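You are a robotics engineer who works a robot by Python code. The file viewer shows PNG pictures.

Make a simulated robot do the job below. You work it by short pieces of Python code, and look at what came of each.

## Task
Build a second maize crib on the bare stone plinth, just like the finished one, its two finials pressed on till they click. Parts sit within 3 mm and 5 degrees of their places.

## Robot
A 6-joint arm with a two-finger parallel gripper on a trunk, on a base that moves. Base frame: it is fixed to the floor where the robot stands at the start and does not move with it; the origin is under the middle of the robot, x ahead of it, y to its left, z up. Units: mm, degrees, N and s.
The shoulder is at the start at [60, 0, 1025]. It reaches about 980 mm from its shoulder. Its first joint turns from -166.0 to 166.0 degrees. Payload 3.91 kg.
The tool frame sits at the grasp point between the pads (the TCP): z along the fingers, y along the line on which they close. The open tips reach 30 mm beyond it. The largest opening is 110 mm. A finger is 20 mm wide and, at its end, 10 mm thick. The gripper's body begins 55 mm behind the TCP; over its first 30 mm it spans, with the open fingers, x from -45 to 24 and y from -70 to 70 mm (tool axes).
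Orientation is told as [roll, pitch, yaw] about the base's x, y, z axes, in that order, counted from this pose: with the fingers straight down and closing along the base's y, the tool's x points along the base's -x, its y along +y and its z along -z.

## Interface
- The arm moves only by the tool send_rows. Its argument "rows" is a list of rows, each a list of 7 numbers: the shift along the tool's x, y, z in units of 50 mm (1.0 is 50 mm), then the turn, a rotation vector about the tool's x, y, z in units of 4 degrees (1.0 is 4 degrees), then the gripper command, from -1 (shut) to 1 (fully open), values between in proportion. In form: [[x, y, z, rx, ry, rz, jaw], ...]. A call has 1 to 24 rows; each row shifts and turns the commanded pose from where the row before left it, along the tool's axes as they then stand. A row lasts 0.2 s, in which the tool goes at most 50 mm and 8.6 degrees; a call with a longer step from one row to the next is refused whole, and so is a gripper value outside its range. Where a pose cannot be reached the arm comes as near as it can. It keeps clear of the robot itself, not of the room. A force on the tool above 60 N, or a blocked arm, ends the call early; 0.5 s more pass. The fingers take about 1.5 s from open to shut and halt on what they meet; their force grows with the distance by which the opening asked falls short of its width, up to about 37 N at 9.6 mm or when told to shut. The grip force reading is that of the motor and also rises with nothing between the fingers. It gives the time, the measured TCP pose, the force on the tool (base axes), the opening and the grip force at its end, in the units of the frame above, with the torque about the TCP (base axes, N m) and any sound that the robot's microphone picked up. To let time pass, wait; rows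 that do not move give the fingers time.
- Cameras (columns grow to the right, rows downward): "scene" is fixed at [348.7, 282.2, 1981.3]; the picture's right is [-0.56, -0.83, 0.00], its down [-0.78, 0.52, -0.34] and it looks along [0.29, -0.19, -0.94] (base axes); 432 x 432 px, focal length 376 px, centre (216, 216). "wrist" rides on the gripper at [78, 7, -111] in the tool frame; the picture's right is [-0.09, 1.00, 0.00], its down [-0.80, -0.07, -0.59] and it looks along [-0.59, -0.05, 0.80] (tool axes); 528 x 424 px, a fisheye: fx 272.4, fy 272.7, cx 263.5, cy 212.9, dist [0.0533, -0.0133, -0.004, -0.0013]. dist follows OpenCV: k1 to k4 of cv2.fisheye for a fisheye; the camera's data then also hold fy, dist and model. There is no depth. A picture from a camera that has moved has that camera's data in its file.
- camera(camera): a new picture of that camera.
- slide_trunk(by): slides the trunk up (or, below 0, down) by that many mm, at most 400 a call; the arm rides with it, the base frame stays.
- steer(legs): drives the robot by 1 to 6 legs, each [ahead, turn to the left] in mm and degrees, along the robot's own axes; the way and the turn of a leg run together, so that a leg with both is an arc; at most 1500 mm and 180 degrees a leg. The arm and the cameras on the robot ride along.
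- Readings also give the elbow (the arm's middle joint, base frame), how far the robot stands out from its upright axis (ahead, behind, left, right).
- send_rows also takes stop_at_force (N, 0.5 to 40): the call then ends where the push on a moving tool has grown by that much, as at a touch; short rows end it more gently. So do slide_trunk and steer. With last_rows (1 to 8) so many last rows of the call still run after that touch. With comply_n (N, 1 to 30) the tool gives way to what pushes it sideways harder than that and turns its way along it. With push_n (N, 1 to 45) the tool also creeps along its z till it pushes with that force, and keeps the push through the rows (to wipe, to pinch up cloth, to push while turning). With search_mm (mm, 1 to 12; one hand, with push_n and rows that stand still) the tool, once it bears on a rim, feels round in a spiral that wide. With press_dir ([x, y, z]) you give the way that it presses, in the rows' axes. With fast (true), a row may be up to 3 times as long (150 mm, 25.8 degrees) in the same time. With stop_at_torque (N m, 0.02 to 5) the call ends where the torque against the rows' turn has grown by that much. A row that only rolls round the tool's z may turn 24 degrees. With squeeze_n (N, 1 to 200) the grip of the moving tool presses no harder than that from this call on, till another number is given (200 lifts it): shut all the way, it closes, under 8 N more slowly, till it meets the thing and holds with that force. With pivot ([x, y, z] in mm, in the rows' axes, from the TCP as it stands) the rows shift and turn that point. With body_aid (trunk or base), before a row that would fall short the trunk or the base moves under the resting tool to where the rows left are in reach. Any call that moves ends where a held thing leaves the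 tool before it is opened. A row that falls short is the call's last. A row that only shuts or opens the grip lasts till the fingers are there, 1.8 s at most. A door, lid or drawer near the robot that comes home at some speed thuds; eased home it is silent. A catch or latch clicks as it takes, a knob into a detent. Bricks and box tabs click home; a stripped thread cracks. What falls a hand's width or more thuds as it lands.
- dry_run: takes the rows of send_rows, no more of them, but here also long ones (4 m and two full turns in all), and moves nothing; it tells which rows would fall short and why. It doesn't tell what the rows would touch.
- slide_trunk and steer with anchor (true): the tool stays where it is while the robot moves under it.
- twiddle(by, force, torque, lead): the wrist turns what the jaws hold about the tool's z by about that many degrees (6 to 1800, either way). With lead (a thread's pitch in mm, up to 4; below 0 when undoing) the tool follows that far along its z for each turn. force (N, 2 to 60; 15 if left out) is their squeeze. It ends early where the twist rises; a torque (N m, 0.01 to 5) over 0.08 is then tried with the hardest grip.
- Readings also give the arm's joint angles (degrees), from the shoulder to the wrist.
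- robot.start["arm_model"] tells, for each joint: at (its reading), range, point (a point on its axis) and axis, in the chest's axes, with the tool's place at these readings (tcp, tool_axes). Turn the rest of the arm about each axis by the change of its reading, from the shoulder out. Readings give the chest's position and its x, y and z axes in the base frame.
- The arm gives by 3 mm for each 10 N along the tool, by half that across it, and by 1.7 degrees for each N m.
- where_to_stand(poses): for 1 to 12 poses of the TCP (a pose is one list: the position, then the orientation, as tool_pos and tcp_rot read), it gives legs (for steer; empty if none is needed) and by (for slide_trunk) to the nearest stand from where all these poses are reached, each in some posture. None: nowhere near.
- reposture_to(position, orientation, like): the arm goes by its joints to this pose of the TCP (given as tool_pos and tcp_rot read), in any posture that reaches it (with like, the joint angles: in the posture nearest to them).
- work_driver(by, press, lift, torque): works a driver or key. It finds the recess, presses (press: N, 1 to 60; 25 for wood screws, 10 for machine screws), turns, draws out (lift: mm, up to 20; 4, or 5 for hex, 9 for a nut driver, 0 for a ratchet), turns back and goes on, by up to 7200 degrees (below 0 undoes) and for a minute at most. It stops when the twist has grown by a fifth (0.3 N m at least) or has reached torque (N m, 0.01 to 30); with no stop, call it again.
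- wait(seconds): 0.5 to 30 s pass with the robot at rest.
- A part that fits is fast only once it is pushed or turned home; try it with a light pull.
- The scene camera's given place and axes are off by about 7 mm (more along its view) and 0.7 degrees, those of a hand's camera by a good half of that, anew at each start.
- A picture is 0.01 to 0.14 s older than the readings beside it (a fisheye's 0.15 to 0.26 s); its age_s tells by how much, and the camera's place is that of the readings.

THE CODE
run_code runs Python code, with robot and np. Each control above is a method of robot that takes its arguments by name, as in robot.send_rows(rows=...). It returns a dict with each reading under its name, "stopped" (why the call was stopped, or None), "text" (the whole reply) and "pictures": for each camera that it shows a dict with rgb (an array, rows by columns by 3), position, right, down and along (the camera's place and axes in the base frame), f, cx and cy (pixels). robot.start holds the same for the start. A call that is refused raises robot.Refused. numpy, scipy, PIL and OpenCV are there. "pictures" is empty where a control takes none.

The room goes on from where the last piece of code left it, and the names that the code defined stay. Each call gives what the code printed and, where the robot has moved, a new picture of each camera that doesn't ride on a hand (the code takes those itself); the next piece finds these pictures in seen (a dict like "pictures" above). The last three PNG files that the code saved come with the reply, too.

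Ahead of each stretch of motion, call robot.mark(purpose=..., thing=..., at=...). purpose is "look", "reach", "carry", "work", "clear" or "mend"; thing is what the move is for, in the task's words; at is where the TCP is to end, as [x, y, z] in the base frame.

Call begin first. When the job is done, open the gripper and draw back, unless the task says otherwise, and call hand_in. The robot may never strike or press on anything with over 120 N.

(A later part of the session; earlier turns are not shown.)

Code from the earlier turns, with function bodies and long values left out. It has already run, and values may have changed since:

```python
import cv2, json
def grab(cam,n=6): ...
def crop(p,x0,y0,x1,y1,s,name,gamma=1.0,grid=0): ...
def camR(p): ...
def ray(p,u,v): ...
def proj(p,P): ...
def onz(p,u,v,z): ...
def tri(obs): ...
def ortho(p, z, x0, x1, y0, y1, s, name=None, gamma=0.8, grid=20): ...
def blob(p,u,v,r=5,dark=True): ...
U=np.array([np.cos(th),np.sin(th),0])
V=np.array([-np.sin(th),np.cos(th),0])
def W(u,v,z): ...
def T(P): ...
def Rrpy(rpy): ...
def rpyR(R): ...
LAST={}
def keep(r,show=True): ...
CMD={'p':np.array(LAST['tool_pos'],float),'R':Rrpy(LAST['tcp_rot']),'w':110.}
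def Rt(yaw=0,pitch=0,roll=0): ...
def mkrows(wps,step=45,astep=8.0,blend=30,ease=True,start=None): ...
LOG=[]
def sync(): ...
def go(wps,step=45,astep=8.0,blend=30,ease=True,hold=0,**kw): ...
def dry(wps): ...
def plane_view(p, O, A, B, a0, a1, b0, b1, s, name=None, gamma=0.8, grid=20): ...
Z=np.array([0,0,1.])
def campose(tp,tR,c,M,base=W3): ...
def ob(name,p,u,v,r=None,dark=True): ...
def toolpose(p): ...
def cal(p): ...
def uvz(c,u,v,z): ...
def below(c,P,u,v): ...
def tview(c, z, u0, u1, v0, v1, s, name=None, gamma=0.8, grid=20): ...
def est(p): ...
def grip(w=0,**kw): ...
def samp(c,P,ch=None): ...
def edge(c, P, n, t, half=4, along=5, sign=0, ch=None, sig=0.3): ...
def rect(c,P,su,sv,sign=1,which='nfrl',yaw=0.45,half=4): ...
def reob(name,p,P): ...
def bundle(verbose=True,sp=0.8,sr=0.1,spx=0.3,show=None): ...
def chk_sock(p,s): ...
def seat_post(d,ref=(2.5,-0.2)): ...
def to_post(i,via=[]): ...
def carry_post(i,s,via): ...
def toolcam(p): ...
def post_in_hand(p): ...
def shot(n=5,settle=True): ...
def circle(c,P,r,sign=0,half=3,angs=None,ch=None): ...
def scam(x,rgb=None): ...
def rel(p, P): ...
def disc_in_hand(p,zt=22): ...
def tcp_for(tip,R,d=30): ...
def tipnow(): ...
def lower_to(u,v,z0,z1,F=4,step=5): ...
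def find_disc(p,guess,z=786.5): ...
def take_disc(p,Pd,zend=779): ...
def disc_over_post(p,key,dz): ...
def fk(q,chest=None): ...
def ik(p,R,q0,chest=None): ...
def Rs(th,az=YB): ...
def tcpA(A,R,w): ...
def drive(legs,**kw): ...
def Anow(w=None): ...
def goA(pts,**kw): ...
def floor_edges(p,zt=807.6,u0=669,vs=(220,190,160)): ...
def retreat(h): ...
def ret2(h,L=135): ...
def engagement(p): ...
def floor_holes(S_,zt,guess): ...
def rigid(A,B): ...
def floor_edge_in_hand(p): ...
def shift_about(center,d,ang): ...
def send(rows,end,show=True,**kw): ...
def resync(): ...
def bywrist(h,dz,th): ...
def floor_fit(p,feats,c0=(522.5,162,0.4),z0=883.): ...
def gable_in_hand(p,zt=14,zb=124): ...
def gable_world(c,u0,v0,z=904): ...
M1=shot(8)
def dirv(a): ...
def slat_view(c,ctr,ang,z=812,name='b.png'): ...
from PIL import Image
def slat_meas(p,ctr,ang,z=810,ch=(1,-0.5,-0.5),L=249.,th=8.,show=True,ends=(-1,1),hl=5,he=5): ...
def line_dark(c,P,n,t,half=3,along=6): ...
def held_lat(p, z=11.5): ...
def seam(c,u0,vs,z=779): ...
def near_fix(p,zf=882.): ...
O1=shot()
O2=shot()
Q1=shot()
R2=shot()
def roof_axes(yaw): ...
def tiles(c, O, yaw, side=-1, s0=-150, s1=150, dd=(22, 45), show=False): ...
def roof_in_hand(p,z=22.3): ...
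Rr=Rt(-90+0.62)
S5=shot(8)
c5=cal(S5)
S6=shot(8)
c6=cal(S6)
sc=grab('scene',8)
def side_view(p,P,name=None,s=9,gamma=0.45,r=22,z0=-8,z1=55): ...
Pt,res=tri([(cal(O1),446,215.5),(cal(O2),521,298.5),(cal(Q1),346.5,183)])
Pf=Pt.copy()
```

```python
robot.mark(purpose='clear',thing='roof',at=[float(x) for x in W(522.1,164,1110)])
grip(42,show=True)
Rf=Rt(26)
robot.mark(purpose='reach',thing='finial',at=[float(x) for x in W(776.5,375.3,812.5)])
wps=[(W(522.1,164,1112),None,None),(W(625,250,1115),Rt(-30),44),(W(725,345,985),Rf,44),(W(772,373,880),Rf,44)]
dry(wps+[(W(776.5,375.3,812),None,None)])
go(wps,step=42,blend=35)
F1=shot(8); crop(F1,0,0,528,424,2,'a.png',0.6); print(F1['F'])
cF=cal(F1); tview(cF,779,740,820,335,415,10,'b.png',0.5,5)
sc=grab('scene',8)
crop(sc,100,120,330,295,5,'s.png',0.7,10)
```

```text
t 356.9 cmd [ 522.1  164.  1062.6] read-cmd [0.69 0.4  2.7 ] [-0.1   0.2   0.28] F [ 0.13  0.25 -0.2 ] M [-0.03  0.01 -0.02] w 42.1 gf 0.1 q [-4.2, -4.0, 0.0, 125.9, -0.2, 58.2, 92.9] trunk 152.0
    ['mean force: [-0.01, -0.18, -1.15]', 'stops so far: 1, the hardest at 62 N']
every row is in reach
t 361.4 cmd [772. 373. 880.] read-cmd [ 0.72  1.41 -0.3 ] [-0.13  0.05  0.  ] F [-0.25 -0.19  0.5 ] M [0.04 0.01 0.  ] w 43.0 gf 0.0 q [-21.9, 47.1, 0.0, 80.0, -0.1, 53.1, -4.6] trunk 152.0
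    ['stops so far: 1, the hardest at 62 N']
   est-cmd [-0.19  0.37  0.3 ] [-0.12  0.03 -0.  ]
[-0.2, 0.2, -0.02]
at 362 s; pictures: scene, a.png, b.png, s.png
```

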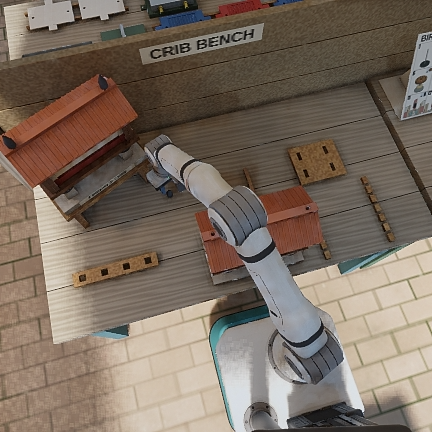

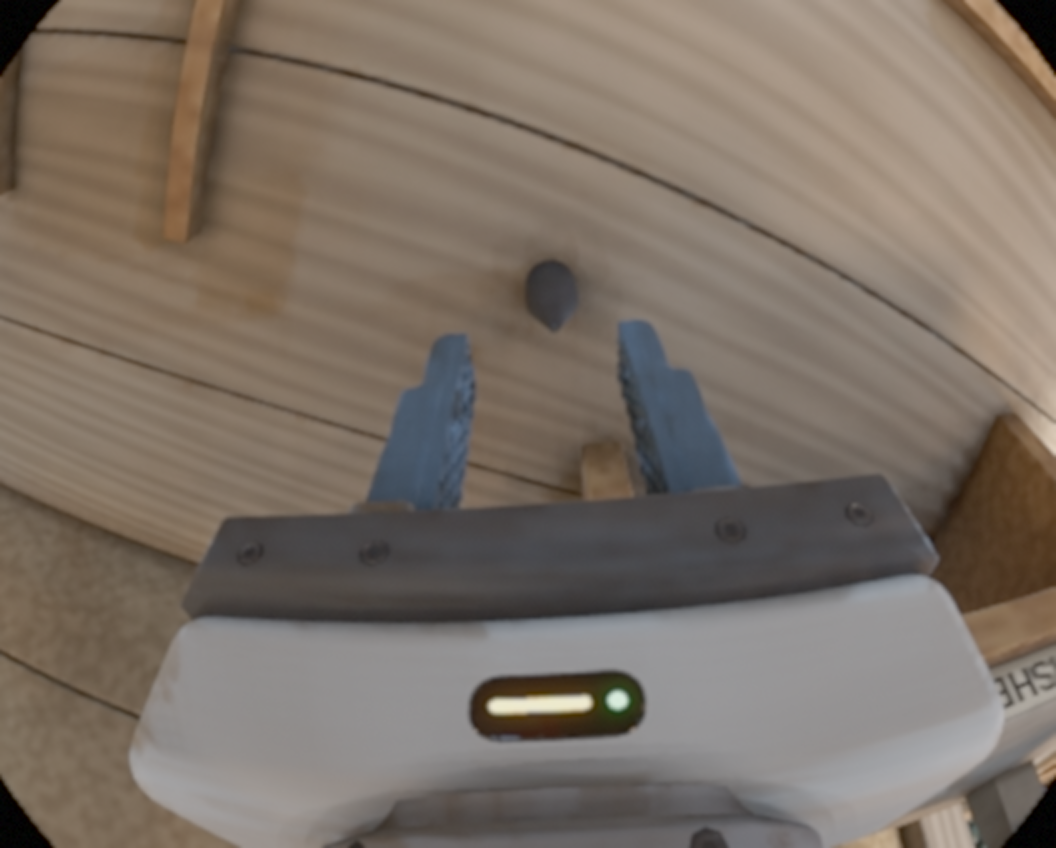

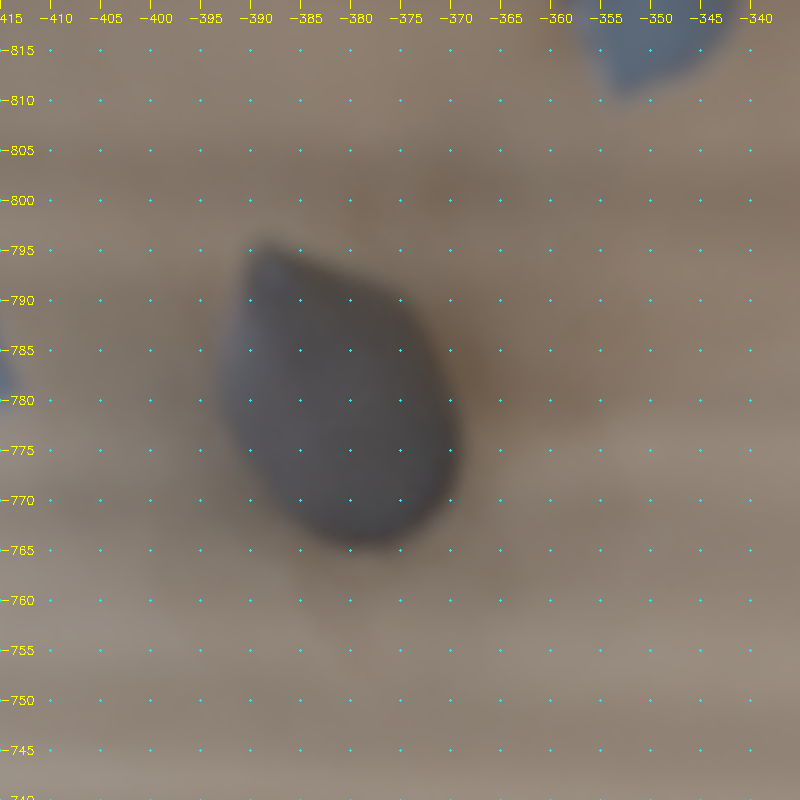

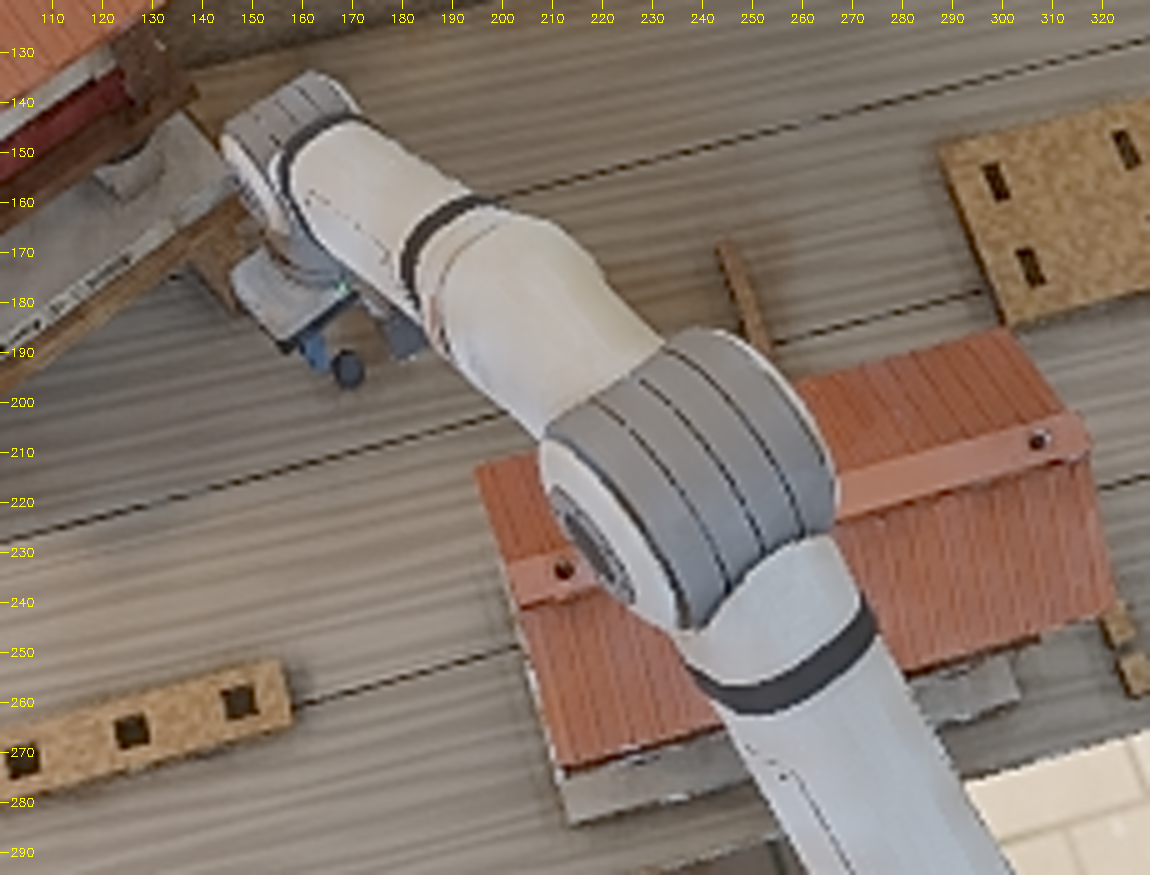

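```python
Pb,r=circle(cF,W(775,378.8,779),10,1,2.5,angs=np.arange(125,291,10)); gf=rel(F1,Pb); print(T(Pb),r,gf)
g=W(gf[0],gf[1],812.5)
go([(g+Z*35,None,40),(g,None,None)],step=25,blend=10)
F2=shot(8); crop(F2,164,80,364,280,5,'a.png',0.55,10); print(F2['F'])
def in_tool(p,z,name,r=25,s=14,cx=0,gamma=0.5):
    c=cal(p); X,Y,Zt=c['tR'].T
    return plane_view(c,c['tp']+Zt*z,Y,X,-r,r,cx-r,cx+r,s,name,gamma,5)
in_tool(F2,33.5,'b.png')
c2=cal(F2); Pb2,r=circle(c2,W(gf[0],gf[1],779),10,1,2.5,angs=np.arange(125,291,10)); print(T(Pb2),r,c2['tR'].T@(Pb2-c2['tp']))
```

```text
[775.25 378.99 779.  ] 10.36150451763944 [775.43 378.63 778.7 ]
t 363.0 cmd [775.43 378.63 812.5 ] read-cmd [ 0.59  1.17 -1.  ] [-0.13  0.05  0.  ] F [-0.25  0.13  0.5 ] M [-0.01 -0.01 -0.02] w 39.8 gf 0.0 q [-22.2, 53.6, 0.0, 79.1, -0.1, 47.4, -4.2] trunk 152.0
    ['stops so far: 1, the hardest at 62 N']
   est-cmd [0.23 0.8  0.27] [-0.08  0.01 -0.01]
[0.04, 0.22, 0.0]
[775.   378.98 779.  ] 9.999072470938628 [ 0.77 -0.07 33.77]
at 364 s; pictures: scene, a.png, b.png
```

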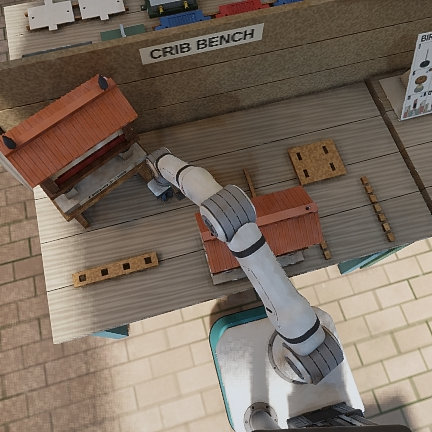

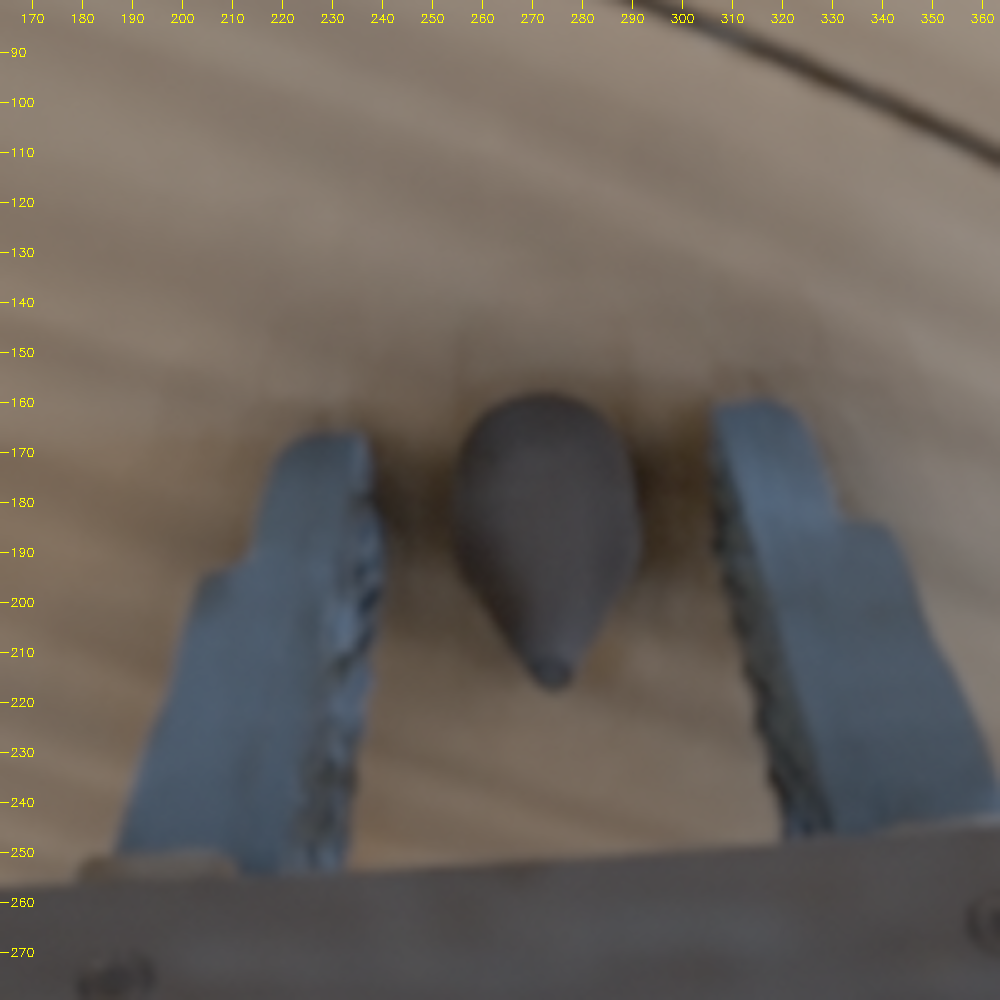

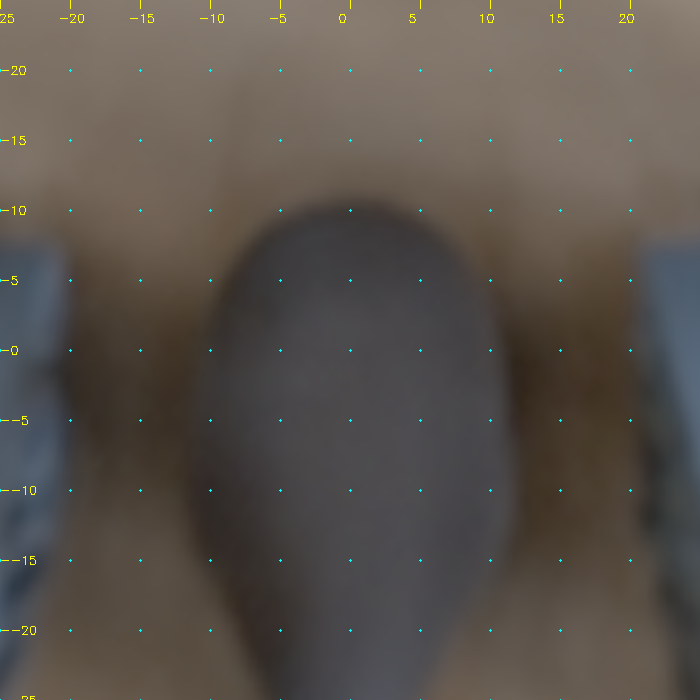

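```python
grip(0)
robot.mark(purpose='carry',thing='finial',at=[float(x) for x in W(522,294.5,1078)])
hov=W(521.5,294.3,1112)+dirv(26)*32
wps=[(CMD['p']+Z*50-dirv(26)*8,None,None),(W(700,350,1060),None,None),(W(640,335,1125),None,None),(hov,None,None)]
dry(wps+[(W(521.5,294.3,1070),None,None)])
go(wps,step=42,blend=30)
F3=shot(8); crop(F3,0,0,528,424,2,'a.png',0.6); print(F3['F'])
c3=cal(F3); tview(c3,1044,500,545,272,317,18,'b.png',0.6,5); print(T(c3['tp']),T(c3['position']))
in_tool(F3,33.8,'s.png');
```

```text
t 364.3 cmd [775.43 378.63 812.5 ] read-cmd [0.27 1.17 0.5 ] [-0.09 -0.04  0.  ] F [-0.96 -1.26  1.4 ] M [-0.01  0.01 -0.01] w 20.0 gf 37.3 q [-22.2, 53.4, 0.0, 79.2, -0.1, 47.4, -4.2] trunk 152.0
    ['mean force: [0.0, -0.01, 0.77]', 'stops so far: 1, the hardest at 62 N']
every row is in reach
t 367.2 cmd [ 550.26  308.33 1112.  ] read-cmd [0.19 0.69 0.3 ] [-0.09 -0.04  0.  ] F [-0.51 -0.38 -0.1 ] M [ 0.   -0.01 -0.01] w 20.0 gf 37.1 q [-24.7, 2.2, 0.0, 111.5, -0.1, 66.3, -1.8] trunk 152.0
    ['stops so far: 1, the hardest at 62 N']
   est-cmd [ 0.09 -0.26 -0.13] [-0.1  -0.06 -0.02]
[0.03, 0.34, -0.13]
[ 550.35  308.07 1111.87] [ 478.81  275.8  1223.59]
at 368 s; pictures: scene, a.png, b.png, s.png
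```

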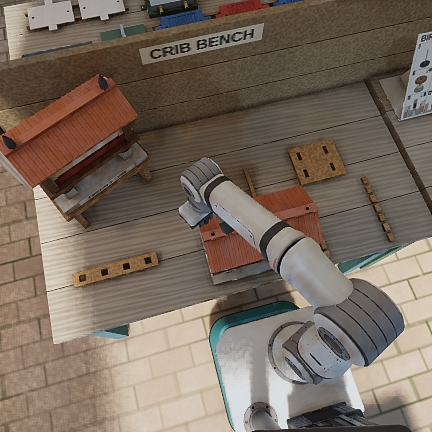

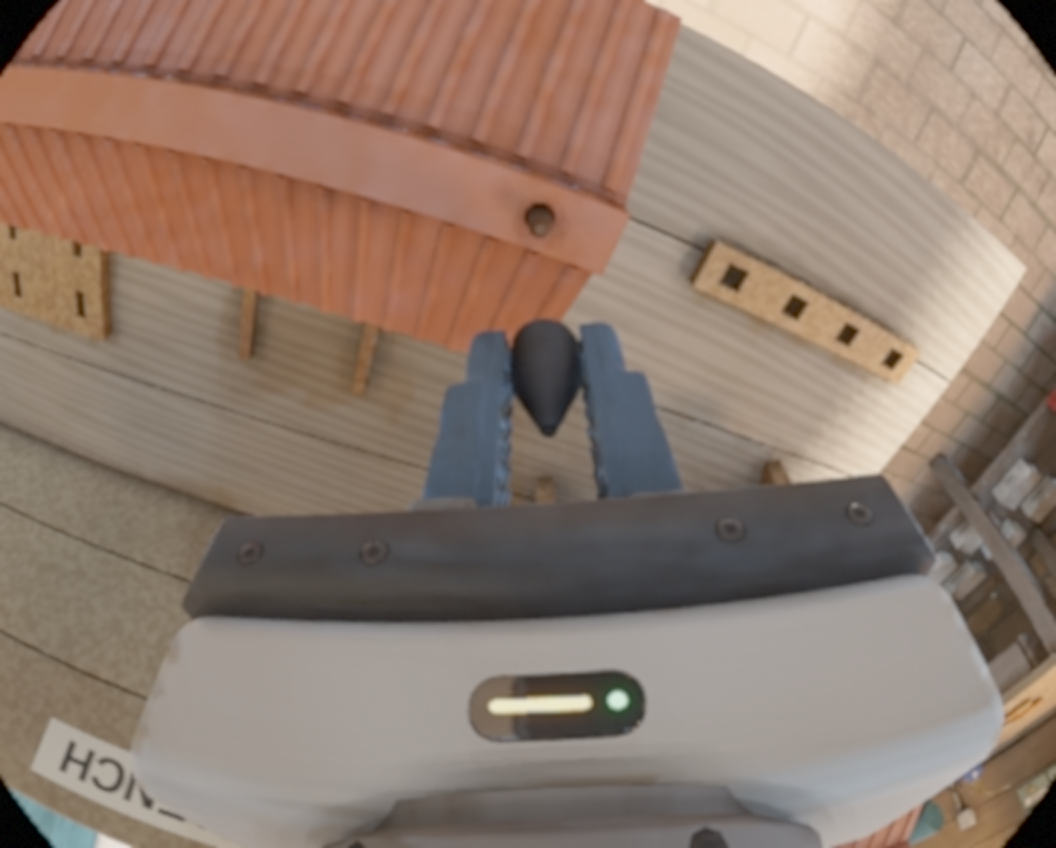

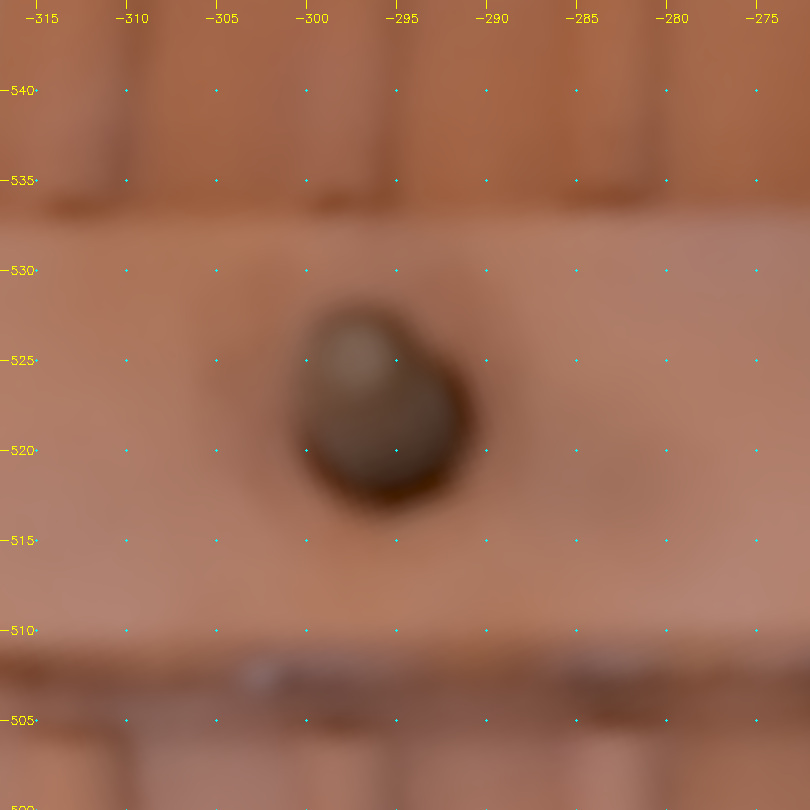

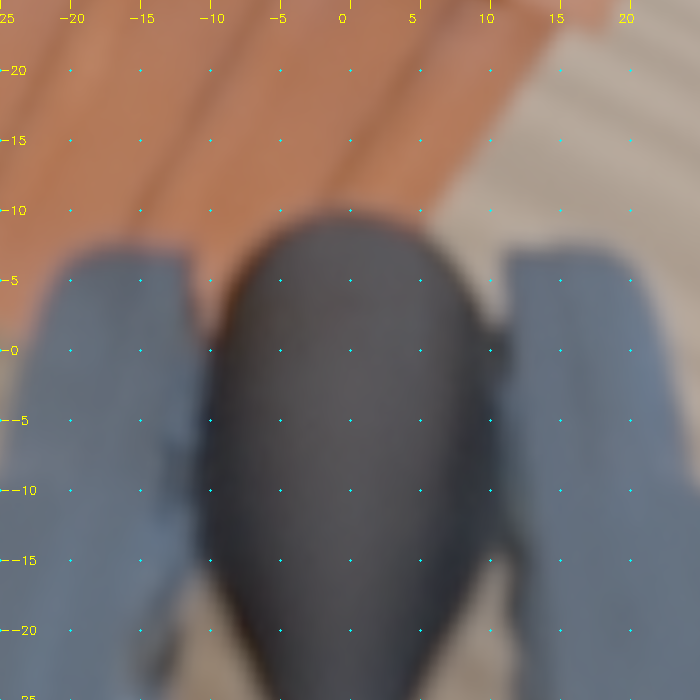

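```python
def fin_in_hand(p,zb=33.8):
    c=cal(p); X,Y,Zt=c['tR'].T; O=c['tp']+Zt*zb; x=np.zeros(2); r=10.
    for it in range(3):
        A=[];b=[]
        for a in np.radians(np.arange(-60,61,8)):
            n=X*np.cos(a)+Y*np.sin(a); e=edge(c,O+X*x[0]+Y*x[1]+n*r,n,np.cross(Zt,n),2,1,1); A.append([np.cos(a),np.sin(a)]); b.append(e)
        x=x+np.linalg.lstsq(np.array(A),np.array(b),rcond=None)[0]
    return x
def tip_in_hand(p,px,zt=-4.2):
    c=cal(p); d=c['tR'].T@ray(c,*px); o=c['tR'].T@(c['position']-c['tp']); return o+d*(zt-o[2])/d[2]
print(fin_in_hand(F2),fin_in_hand(F3))
Ph3,r=circle(c3,W(521.2,295.6,1044),4.8,1,1.5,angs=np.arange(110,321,10)); print('hole',T(Ph3),r)
xf=fin_in_hand(F3); X,Y,Zt=Rf.T
pin=W(*rel(F3,W(521.4,295.3,1044))[:2],0)
tg=pin-X*xf[0]-Y*xf[1]; tg[2]=1116
go([(tg,None,None)],step=20)
F4=shot(8); c4=cal(F4); print(T(c4['tp']),T(c4['position']),fin_in_hand(F4))
tview(c4,1044,500,545,272,317,18,'b.png',0.6,5)
Ph4,r=circle(c4,W(521.2,295.6,1044),4.8,1,1.5,angs=np.arange(110,321,10)); print('hole',T(Ph4),r)
ims=[]
for p in (F2,F4):
    crop(p,234,120,314,230,8,'a.png',0.5,10); ims.append(np.array(Image.open('a.png')))
Image.fromarray(np.hstack(ims)).save('a.png')
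```

```text
[ 0.78 -0.02] [ 0.06 -0.12]
hole [ 521.51  295.59 1044.  ] 5.143509075069441
t 368.7 cmd [ 521.31  295.69 1116.  ] read-cmd [ 0.1  -0.52 -0.6 ] [-0.13  0.05  0.  ] F [0.22 0.28 0.1 ] M [0.02 0.01 0.  ] w 20.0 gf 37.2 q [-24.7, -2.4, 0.0, 115.9, -0.1, 66.5, -1.8] trunk 152.0
    ['stops so far: 1, the hardest at 62 N']
   est-cmd [ 0.16 -0.26  0.25] [-0.1  -0.04 -0.02]
[ 521.47  295.43 1116.25] [ 449.97  263.16 1228.01] [ 0.06 -0.1 ]
hole [ 521.68  295.77 1044.  ] 5.038510003330713
at 369 s; pictures: scene, b.png, a.png
```

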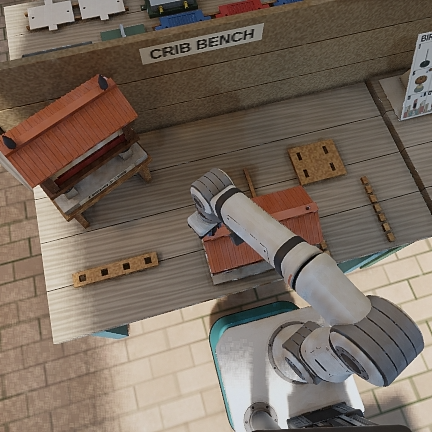

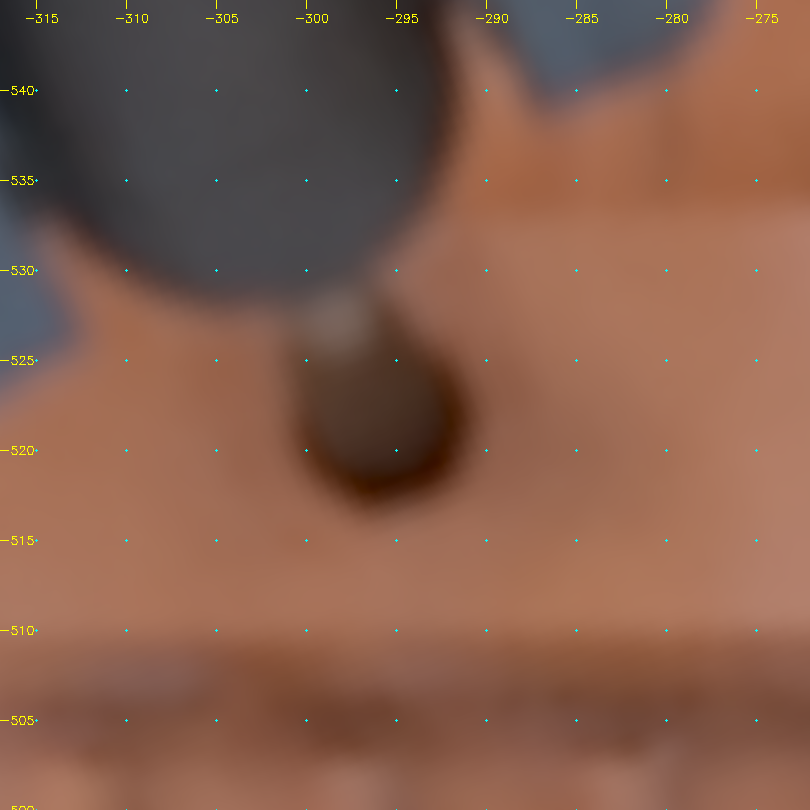

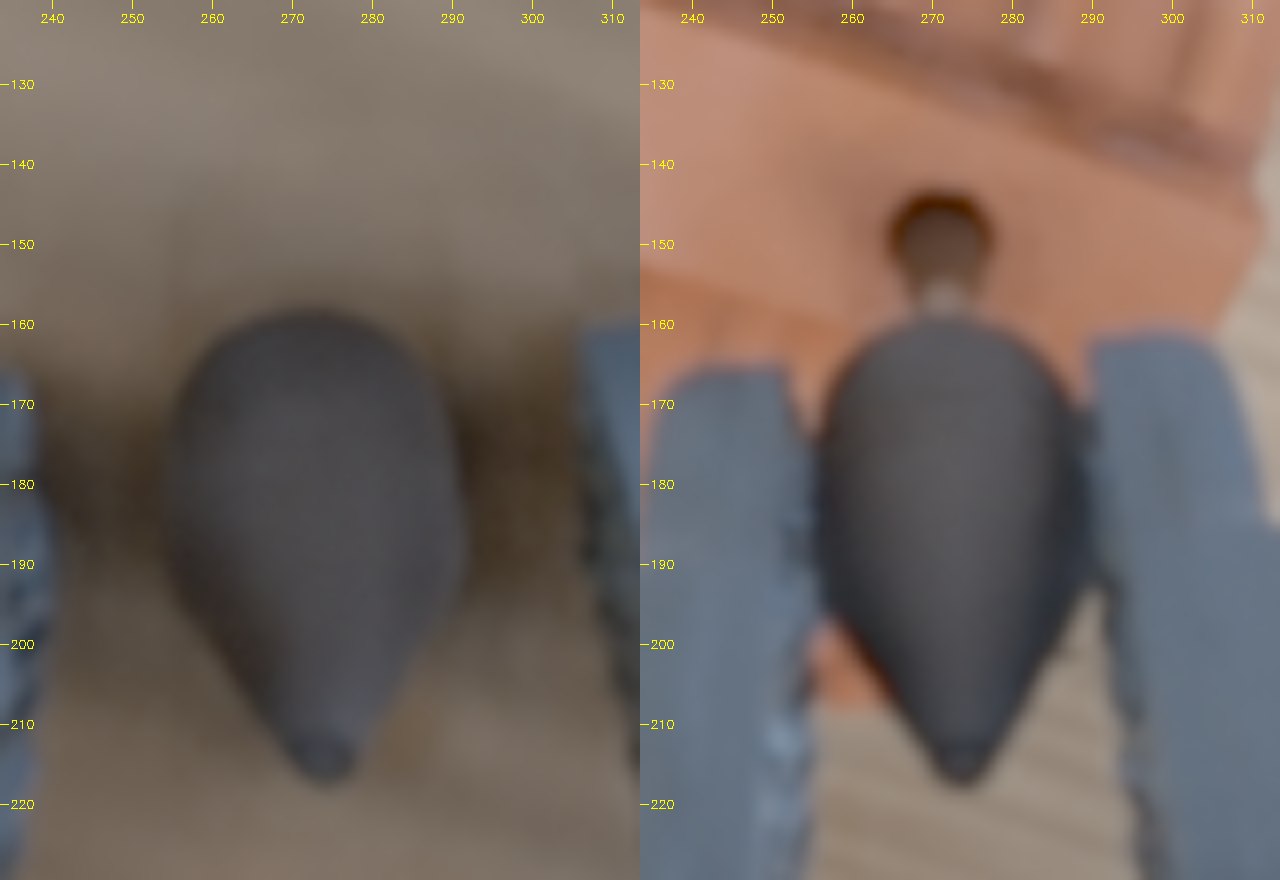

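```python
p0=T(CMD['p']); xy=(p0[0]+0.6,p0[1]+0.35)
robot.mark(purpose='work',thing='finial',at=[float(x) for x in W(*xy,1077.5)])
r=go([(W(*xy,1110),None,None),(W(*xy,1074),None,None)],step=4,blend=0,ease=False,stop_at_force=5)
F5=shot(8); c5=cal(F5); print(F5['F'],T(LAST['moment']),T(c5['tp']),fin_in_hand(F5))
crop(F5,204,110,344,240,7,'a.png',0.5,10)
```

```text
t 372.0 cmd [ 521.91  296.04 1079.1 ] read-cmd [ 0.36 -0.28  0.  ] [-0.04  0.09 -0.  ] F [-1.58  0.33  1.5 ] M [ 0.03 -0.01 -0.04] w 20.0 gf 37.4 q [-24.7, -0.4, 0.0, 119.7, 0.0, 60.7, -1.8] trunk 152.0
    ['heard: snap', 'stops so far: 1, the hardest at 62 N', "stopped in row 11: the force on the tool changed by as much as was asked; the commanded pose now lies on the row's line, as far along as the tool got"]
   est-cmd [-0.38  0.24  0.27] [-0.02 -0.03 -0.  ]
[-1.13, 1.51, 0.55] [0.03 0.01 0.  ] [ 521.53  296.28 1079.37] [2.05 2.25]
at 373 s; pictures: scene, a.png
```

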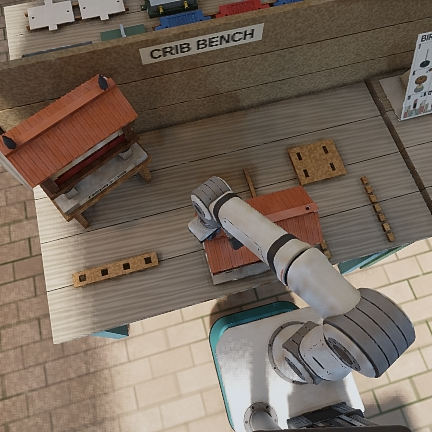

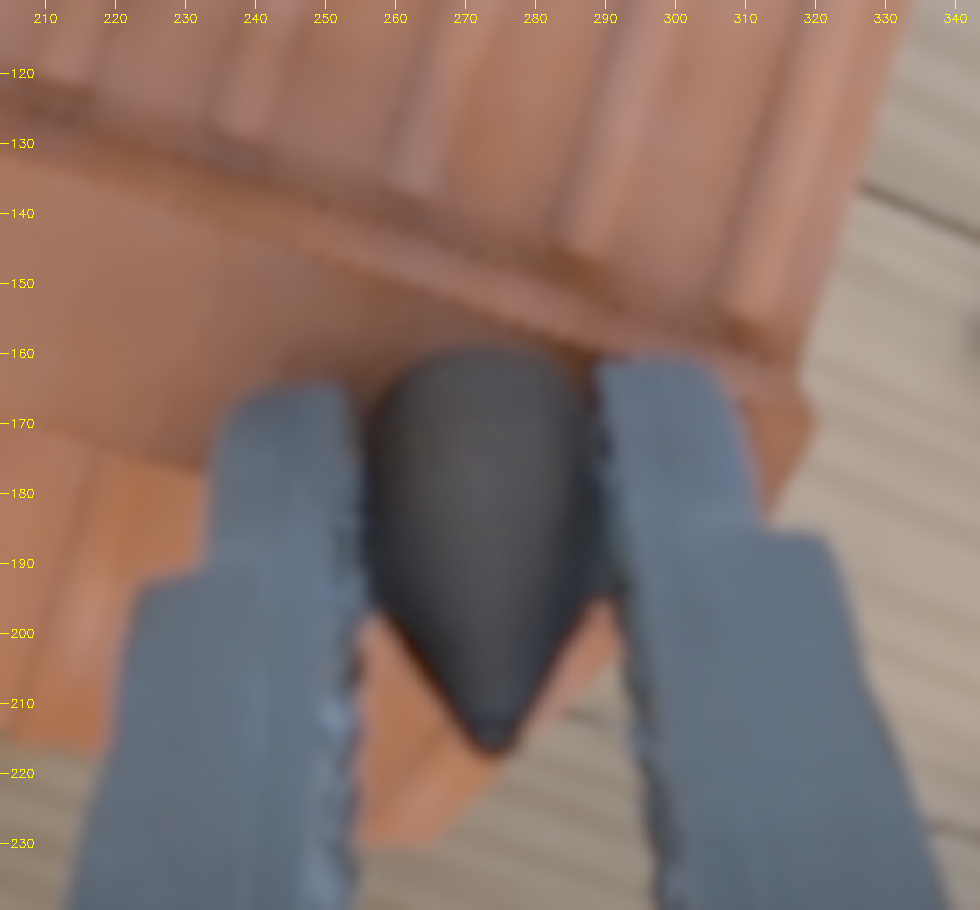

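```python
r=go([(W(*xy,1075.3),None,None)],step=2,blend=0,ease=False,hold=2)
print('press',r['tool_pos'][2],r.get('mean force'))
r=go([(W(*xy,1080.6),None,None)],step=1.8,blend=0,ease=False,hold=3)
print('pull',r['tool_pos'][2],r.get('mean force'))
F6=grab('wrist',6)
crop(F6,204,110,344,240,7,'a.png',0.5,10)
```

```text
t 373.4 cmd [ 521.91  296.04 1075.3 ] read-cmd [ 0.36 -0.28  3.8 ] [ 0.  0. -0.] F [-2.9   1.48  8.5 ] M [0.   0.09 0.  ] w 20.0 gf 37.0 q [-24.6, -0.3, 0.0, 119.7, 0.0, 60.6, -1.9] trunk 152.0
    ['mean force: [-2.46, 1.4, 8.09]', 'stops so far: 1, the hardest at 62 N']
press 1079.1 [-2.46, 1.4, 8.09]
t 374.7 cmd [ 521.91  296.04 1080.6 ] read-cmd [ 0.52 -0.12 -1.4 ] [-0.13  0.05  0.  ] F [ 0.22 -0.67 -5.8 ] M [0.02 0.02 0.01] w 20.0 gf 37.4 q [-24.7, -0.4, 0.0, 119.7, -0.1, 60.7, -1.7] trunk 152.0
    ['mean force: [-0.37, 0.03, -5.2]', 'stops so far: 1, the hardest at 62 N']
pull 1079.2 [-0.37, 0.03, -5.2]
at 375 s; pictures: scene, a.png
```

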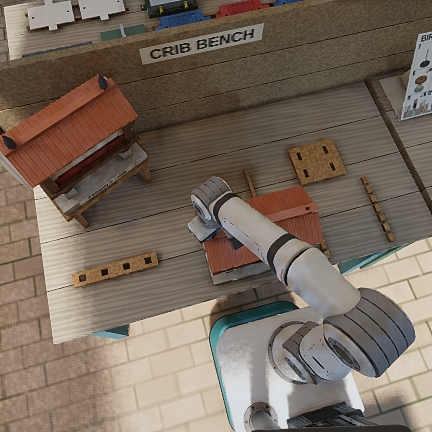

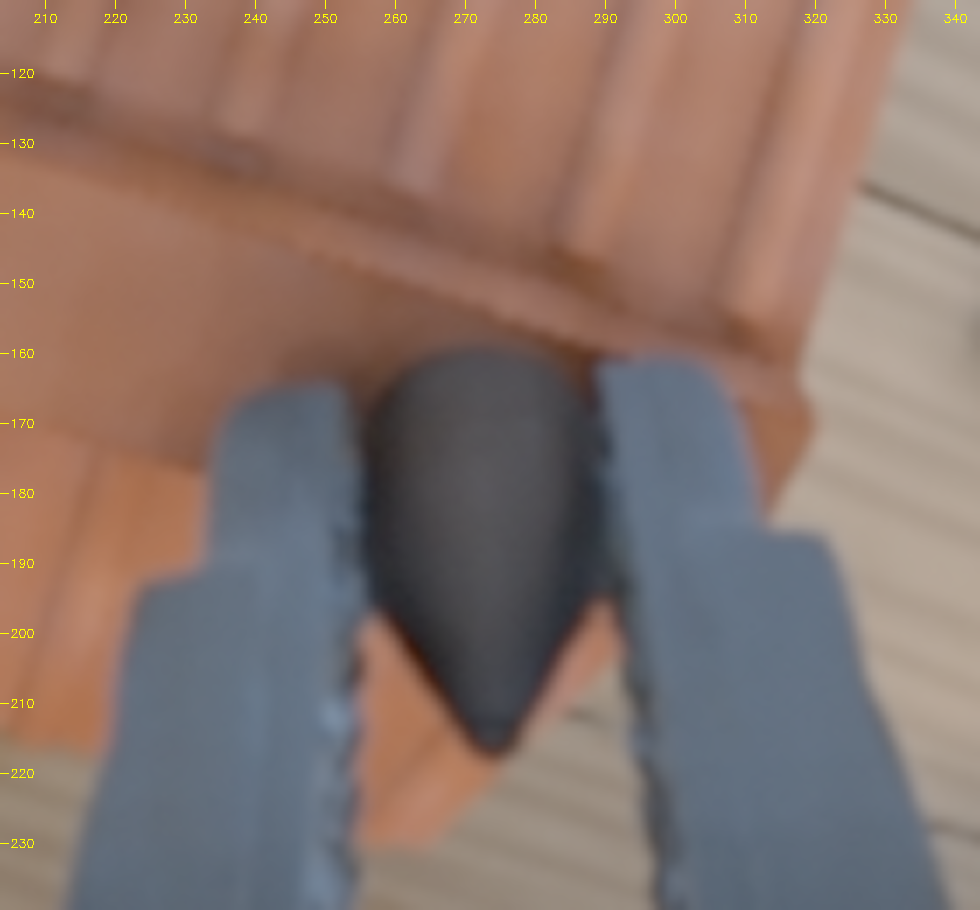

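```python
Pq=W(603,-48,790); cand=[]
for i,p in enumerate(LOG):
    try:
        c=cal(p); uv=proj(c,Pq); dist=np.linalg.norm(c['position']-Pq)
        if (Pq-c['position'])@c['along']>0 and 10<uv[0]<518 and 5<uv[1]<245 and dist<520: cand.append(i); print(i,np.round(uv),round(dist),np.round(T(c['position'])))
    except Exception as e: print(i,e)
sel=cand[-12:]
ims=[tview(cal(LOG[i]),779,560,670,-100,10,3.2,None,0.55,10) for i in sel]
for k,i in enumerate(sel): cv2.putText(ims[k],str(i),(280,340),0,0.8,(255,255,255),2)
while len(ims)%4: ims.append(np.zeros_like(ims[0]))
Image.fromarray(np.vstack([np.hstack(ims[k:k+4]) for k in range(0,len(ims),4)])).save('a.png')
```

```text
6 [ 18. 205.] 392 [488. 264. 998.]
9 [149. 198.] 248 [489.  63. 980.]
10 [135. 216.] 225 [491.  64. 950.]
26 [172. 138.] 298 [ 449.   85. 1008.]
27 [163. 163.] 270 [451.  85. 969.]
28 [418. 117.] 213 [ 503. -112.  967.]
29 [452. 141.] 178 [ 502. -112.  923.]
30 [ 75. 230.] 464 [ 395.  264. 1064.]
32 [455.  64.] 228 [467. -34. 973.]
33 [505.  82.] 192 [465. -33. 922.]
34 [377. 198.] 353 [ 477.  141. 1060.]
35 [395. 227.] 309 [ 476.  139. 1000.]
36 [505. 202.] 519 [ 226.  171. 1072.]
52 [312. 215.] 451 [ 544.  223. 1145.]
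53 [39. 81.] 306 [ 656.  163. 1004.]
59 [ 62. 187.] 501 [ 444.  297. 1117.]
62 [325.  34.] 370 [ 603.   28. 1152.]
63 [333.  32.] 337 [ 601.   30. 1117.]
66 [290. 217.] 473 [ 581.  241. 1163.]
67 [293. 235.] 441 [ 580.  243. 1120.]
72 [354. 214.] 489 [ 466.  238. 1161.]
76 [291. 219.] 472 [ 579.  241. 1162.]
80 [354. 215.] 488 [ 468.  240. 1160.]
84 [291. 219.] 471 [ 577.  241. 1161.]
85 [293. 242.] 425 [ 579.  241. 1100.]
87 [353. 213.] 489 [ 469.  240. 1163.]
88 [365. 237.] 448 [ 466.  242. 1102.]
92 [318. 200.] 519 [ 523.  242. 1213.]
93 [320. 211.] 491 [ 523.  242. 1178.]
94 [321. 211.] 491 [ 523.  243. 1178.]
at 375 s; pictures: a.png
```

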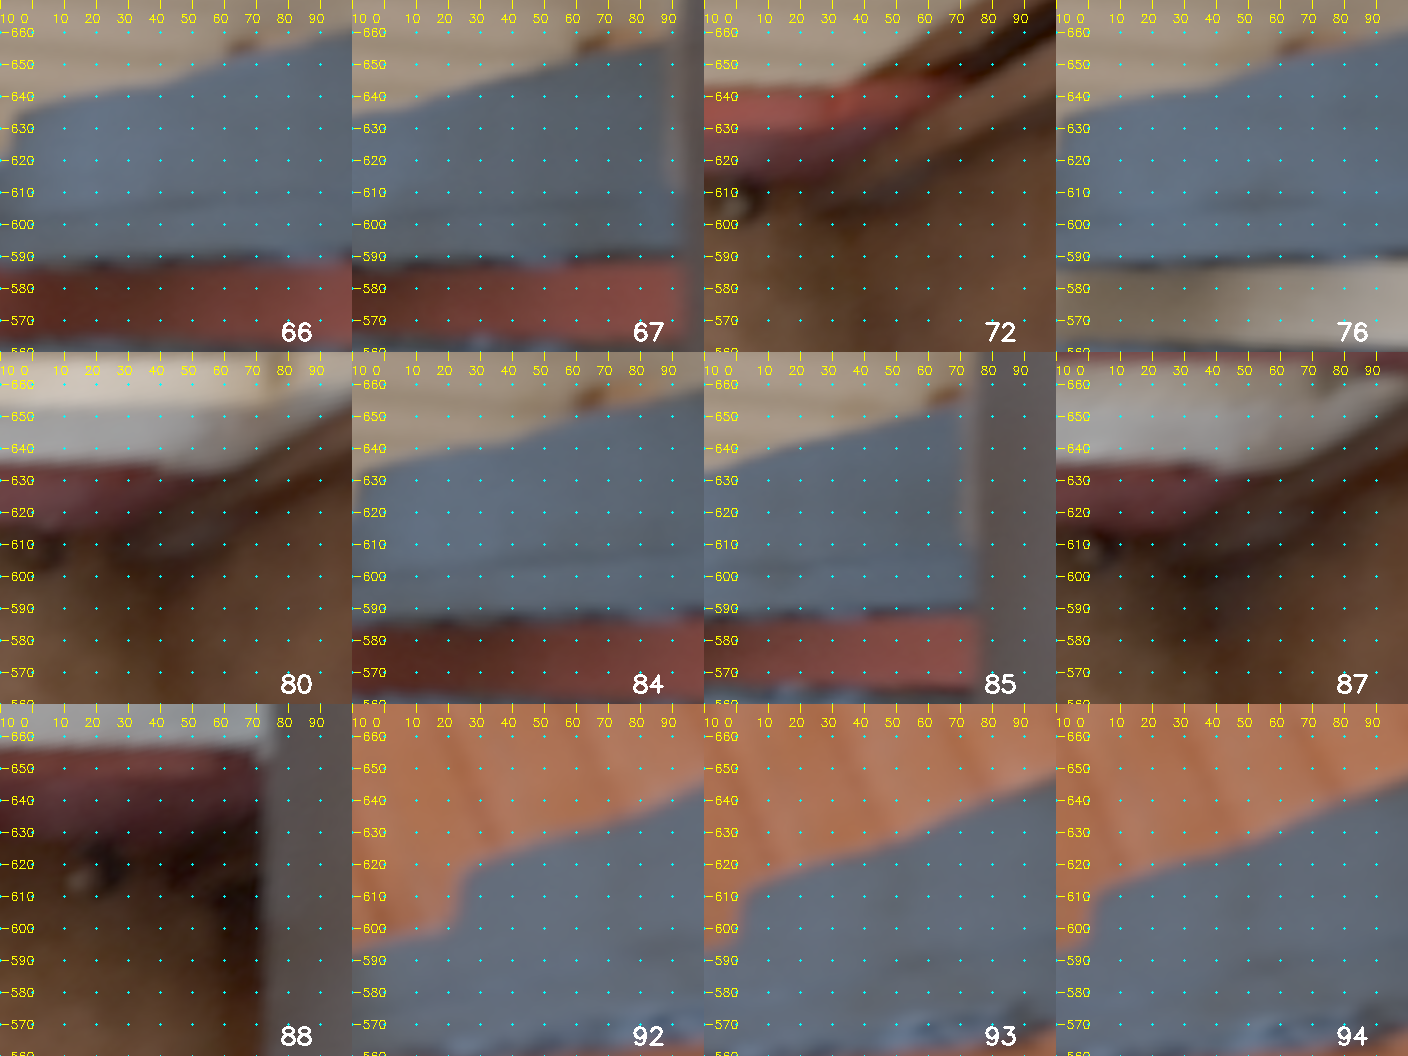

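```python
sel=[10,27,28,29,32,33,53,62,63]
ims=[tview(cal(LOG[i]),779,560,670,-100,10,3.6,None,0.55,10) for i in sel]+[tview(cal(M1),779,560,670,-100,10,3.6,None,0.55,10)]
for k,i in enumerate(sel): cv2.putText(ims[k],str(i),(320,380),0,0.8,(255,255,255),2)
while len(ims)%4: ims.append(np.zeros_like(ims[0]))
Image.fromarray(np.vstack([np.hstack(ims[k:k+4]) for k in range(0,len(ims),4)])).save('a.png')
```

```text
at 375 s; pictures: a.png
```

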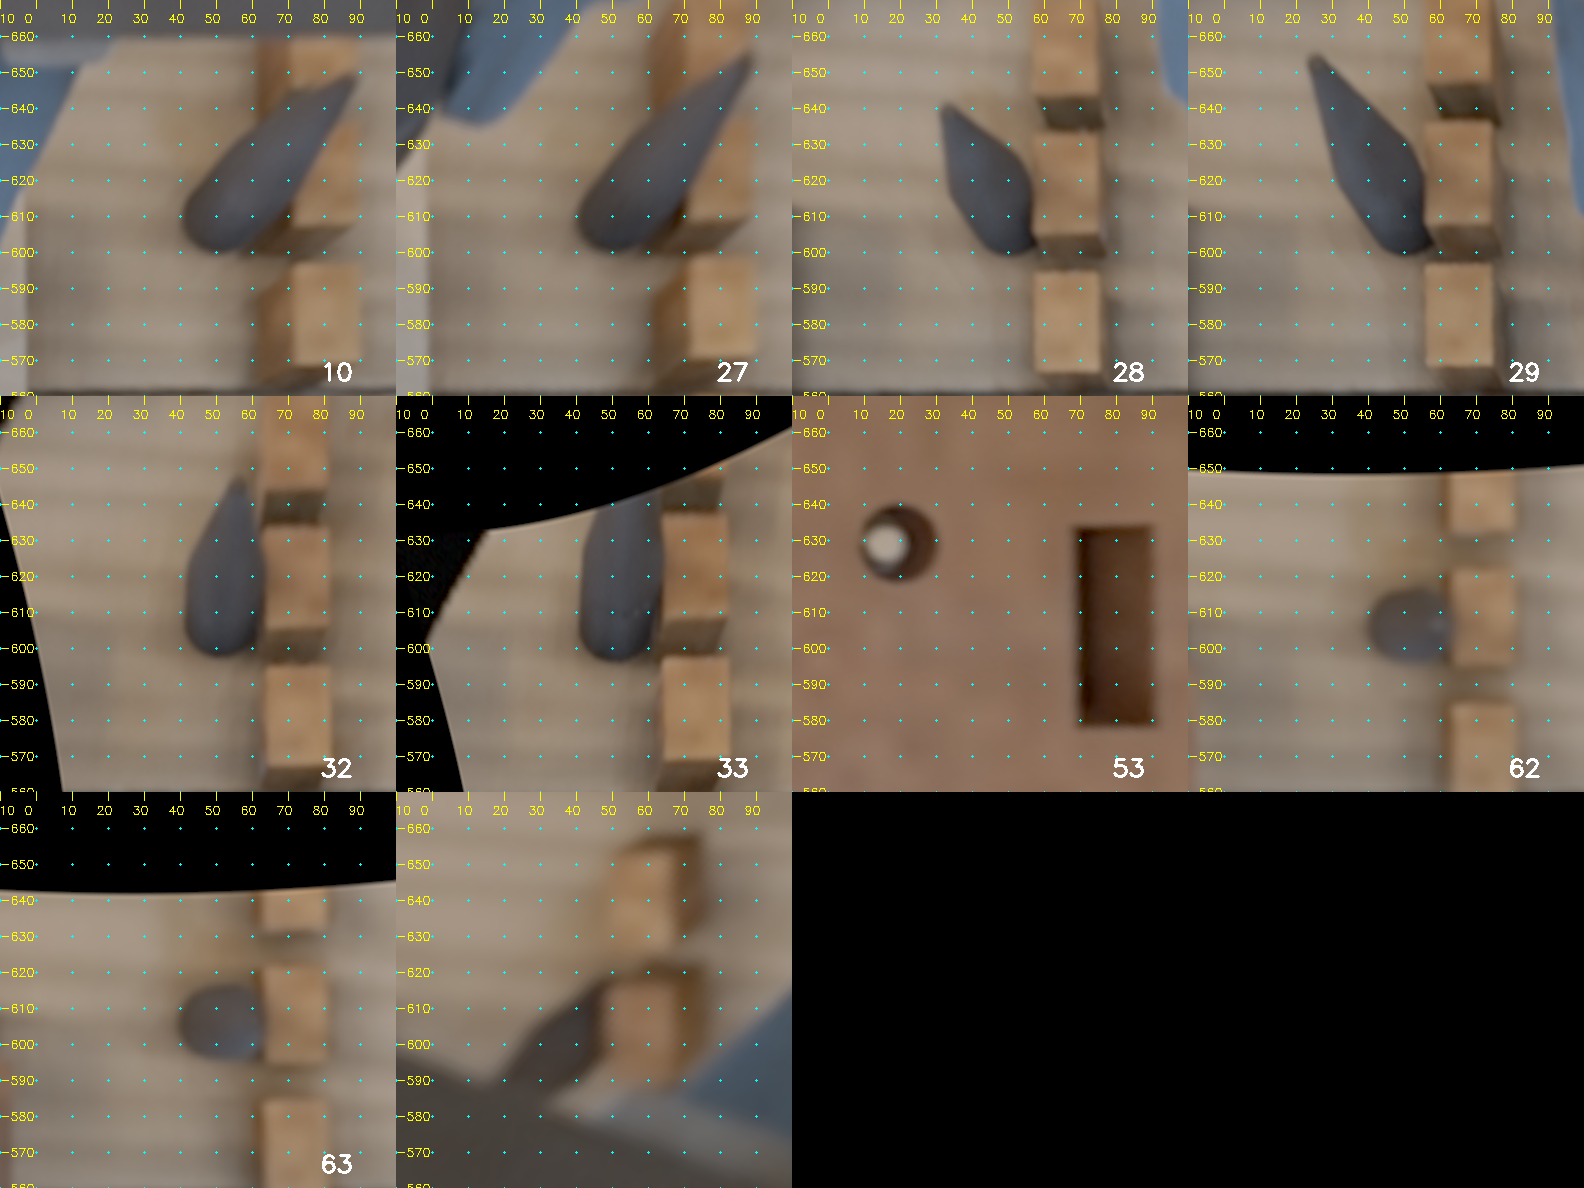

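```python
robot.mark(purpose='clear',thing='finial',at=[float(x) for x in W(*xy,1128)])
go([(W(*xy,1079.3),None,None)],show=False); grip(40,show=False)
Rg=Rt(90.4,-15); zt=Rg[:,2]; print(T(zt),T(Rg[:,0]))
g2=W(606.5,-46,784.3)-zt*30
robot.mark(purpose='reach',thing='finial',at=[float(x) for x in g2])
wps=[(W(*xy,1135),None,None),(W(590,90,1140),Rt(60,-6),None),(W(606.5,-95,1075),Rg,None),(g2-zt*190,Rg,None),(g2-zt*65,Rg,None)]
dry(wps+[(g2,None,None)])
q,e=ik(g2,Rg,[30,40,0,100,0,40,-120]); print(q,e,[np.round(T(x)) for x in fk(q)[2]])
go(wps,step=42,blend=35)
G1=shot(8); crop(G1,0,0,528,424,2,'a.png',0.6); print(G1['F'])
cG=cal(G1); tview(cG,791.5,565,650,-90,0,10,'b.png',0.5,5)
sc=grab('scene',8)
crop(sc,180,150,400,300,5,'s.png',0.7,10)
```

```text
[-0.    0.26 -0.97] [ 0.01 -0.97 -0.26]
every row is in reach
[  29.82   39.65    0.    111.69   21.02   38.35 -138.36] 7.3382555955544e-05 [array([180., 143., 874.]), array([ 180.,  143., 1034.]), array([ 246.,  104., 1126.]), array([ 425.,   -1., 1318.]), array([ 503.,  -46., 1232.]), array([ 607., -107., 1011.]), array([607., -89., 944.])]
t 380.0 cmd [606.67 -70.59 876.06] read-cmd [1.3  0.64 0.94] [ 0.1  0.  -0.1] F [ 0.1   0.35 -0.3 ] M [-0.03  0.01 -0.04] w 40.2 gf 0.1 q [31.3, 33.3, 0.0, 109.4, 17.6, 46.8, -135.4] trunk 152.0
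    ['stops so far: 1, the hardest at 62 N']
   est-cmd [ 0.86 -0.39  1.25] [ 0.16  0.05 -0.03]
[0.3, -0.2, 0.49]
at 380 s; pictures: scene, a.png, b.png, s.png
```

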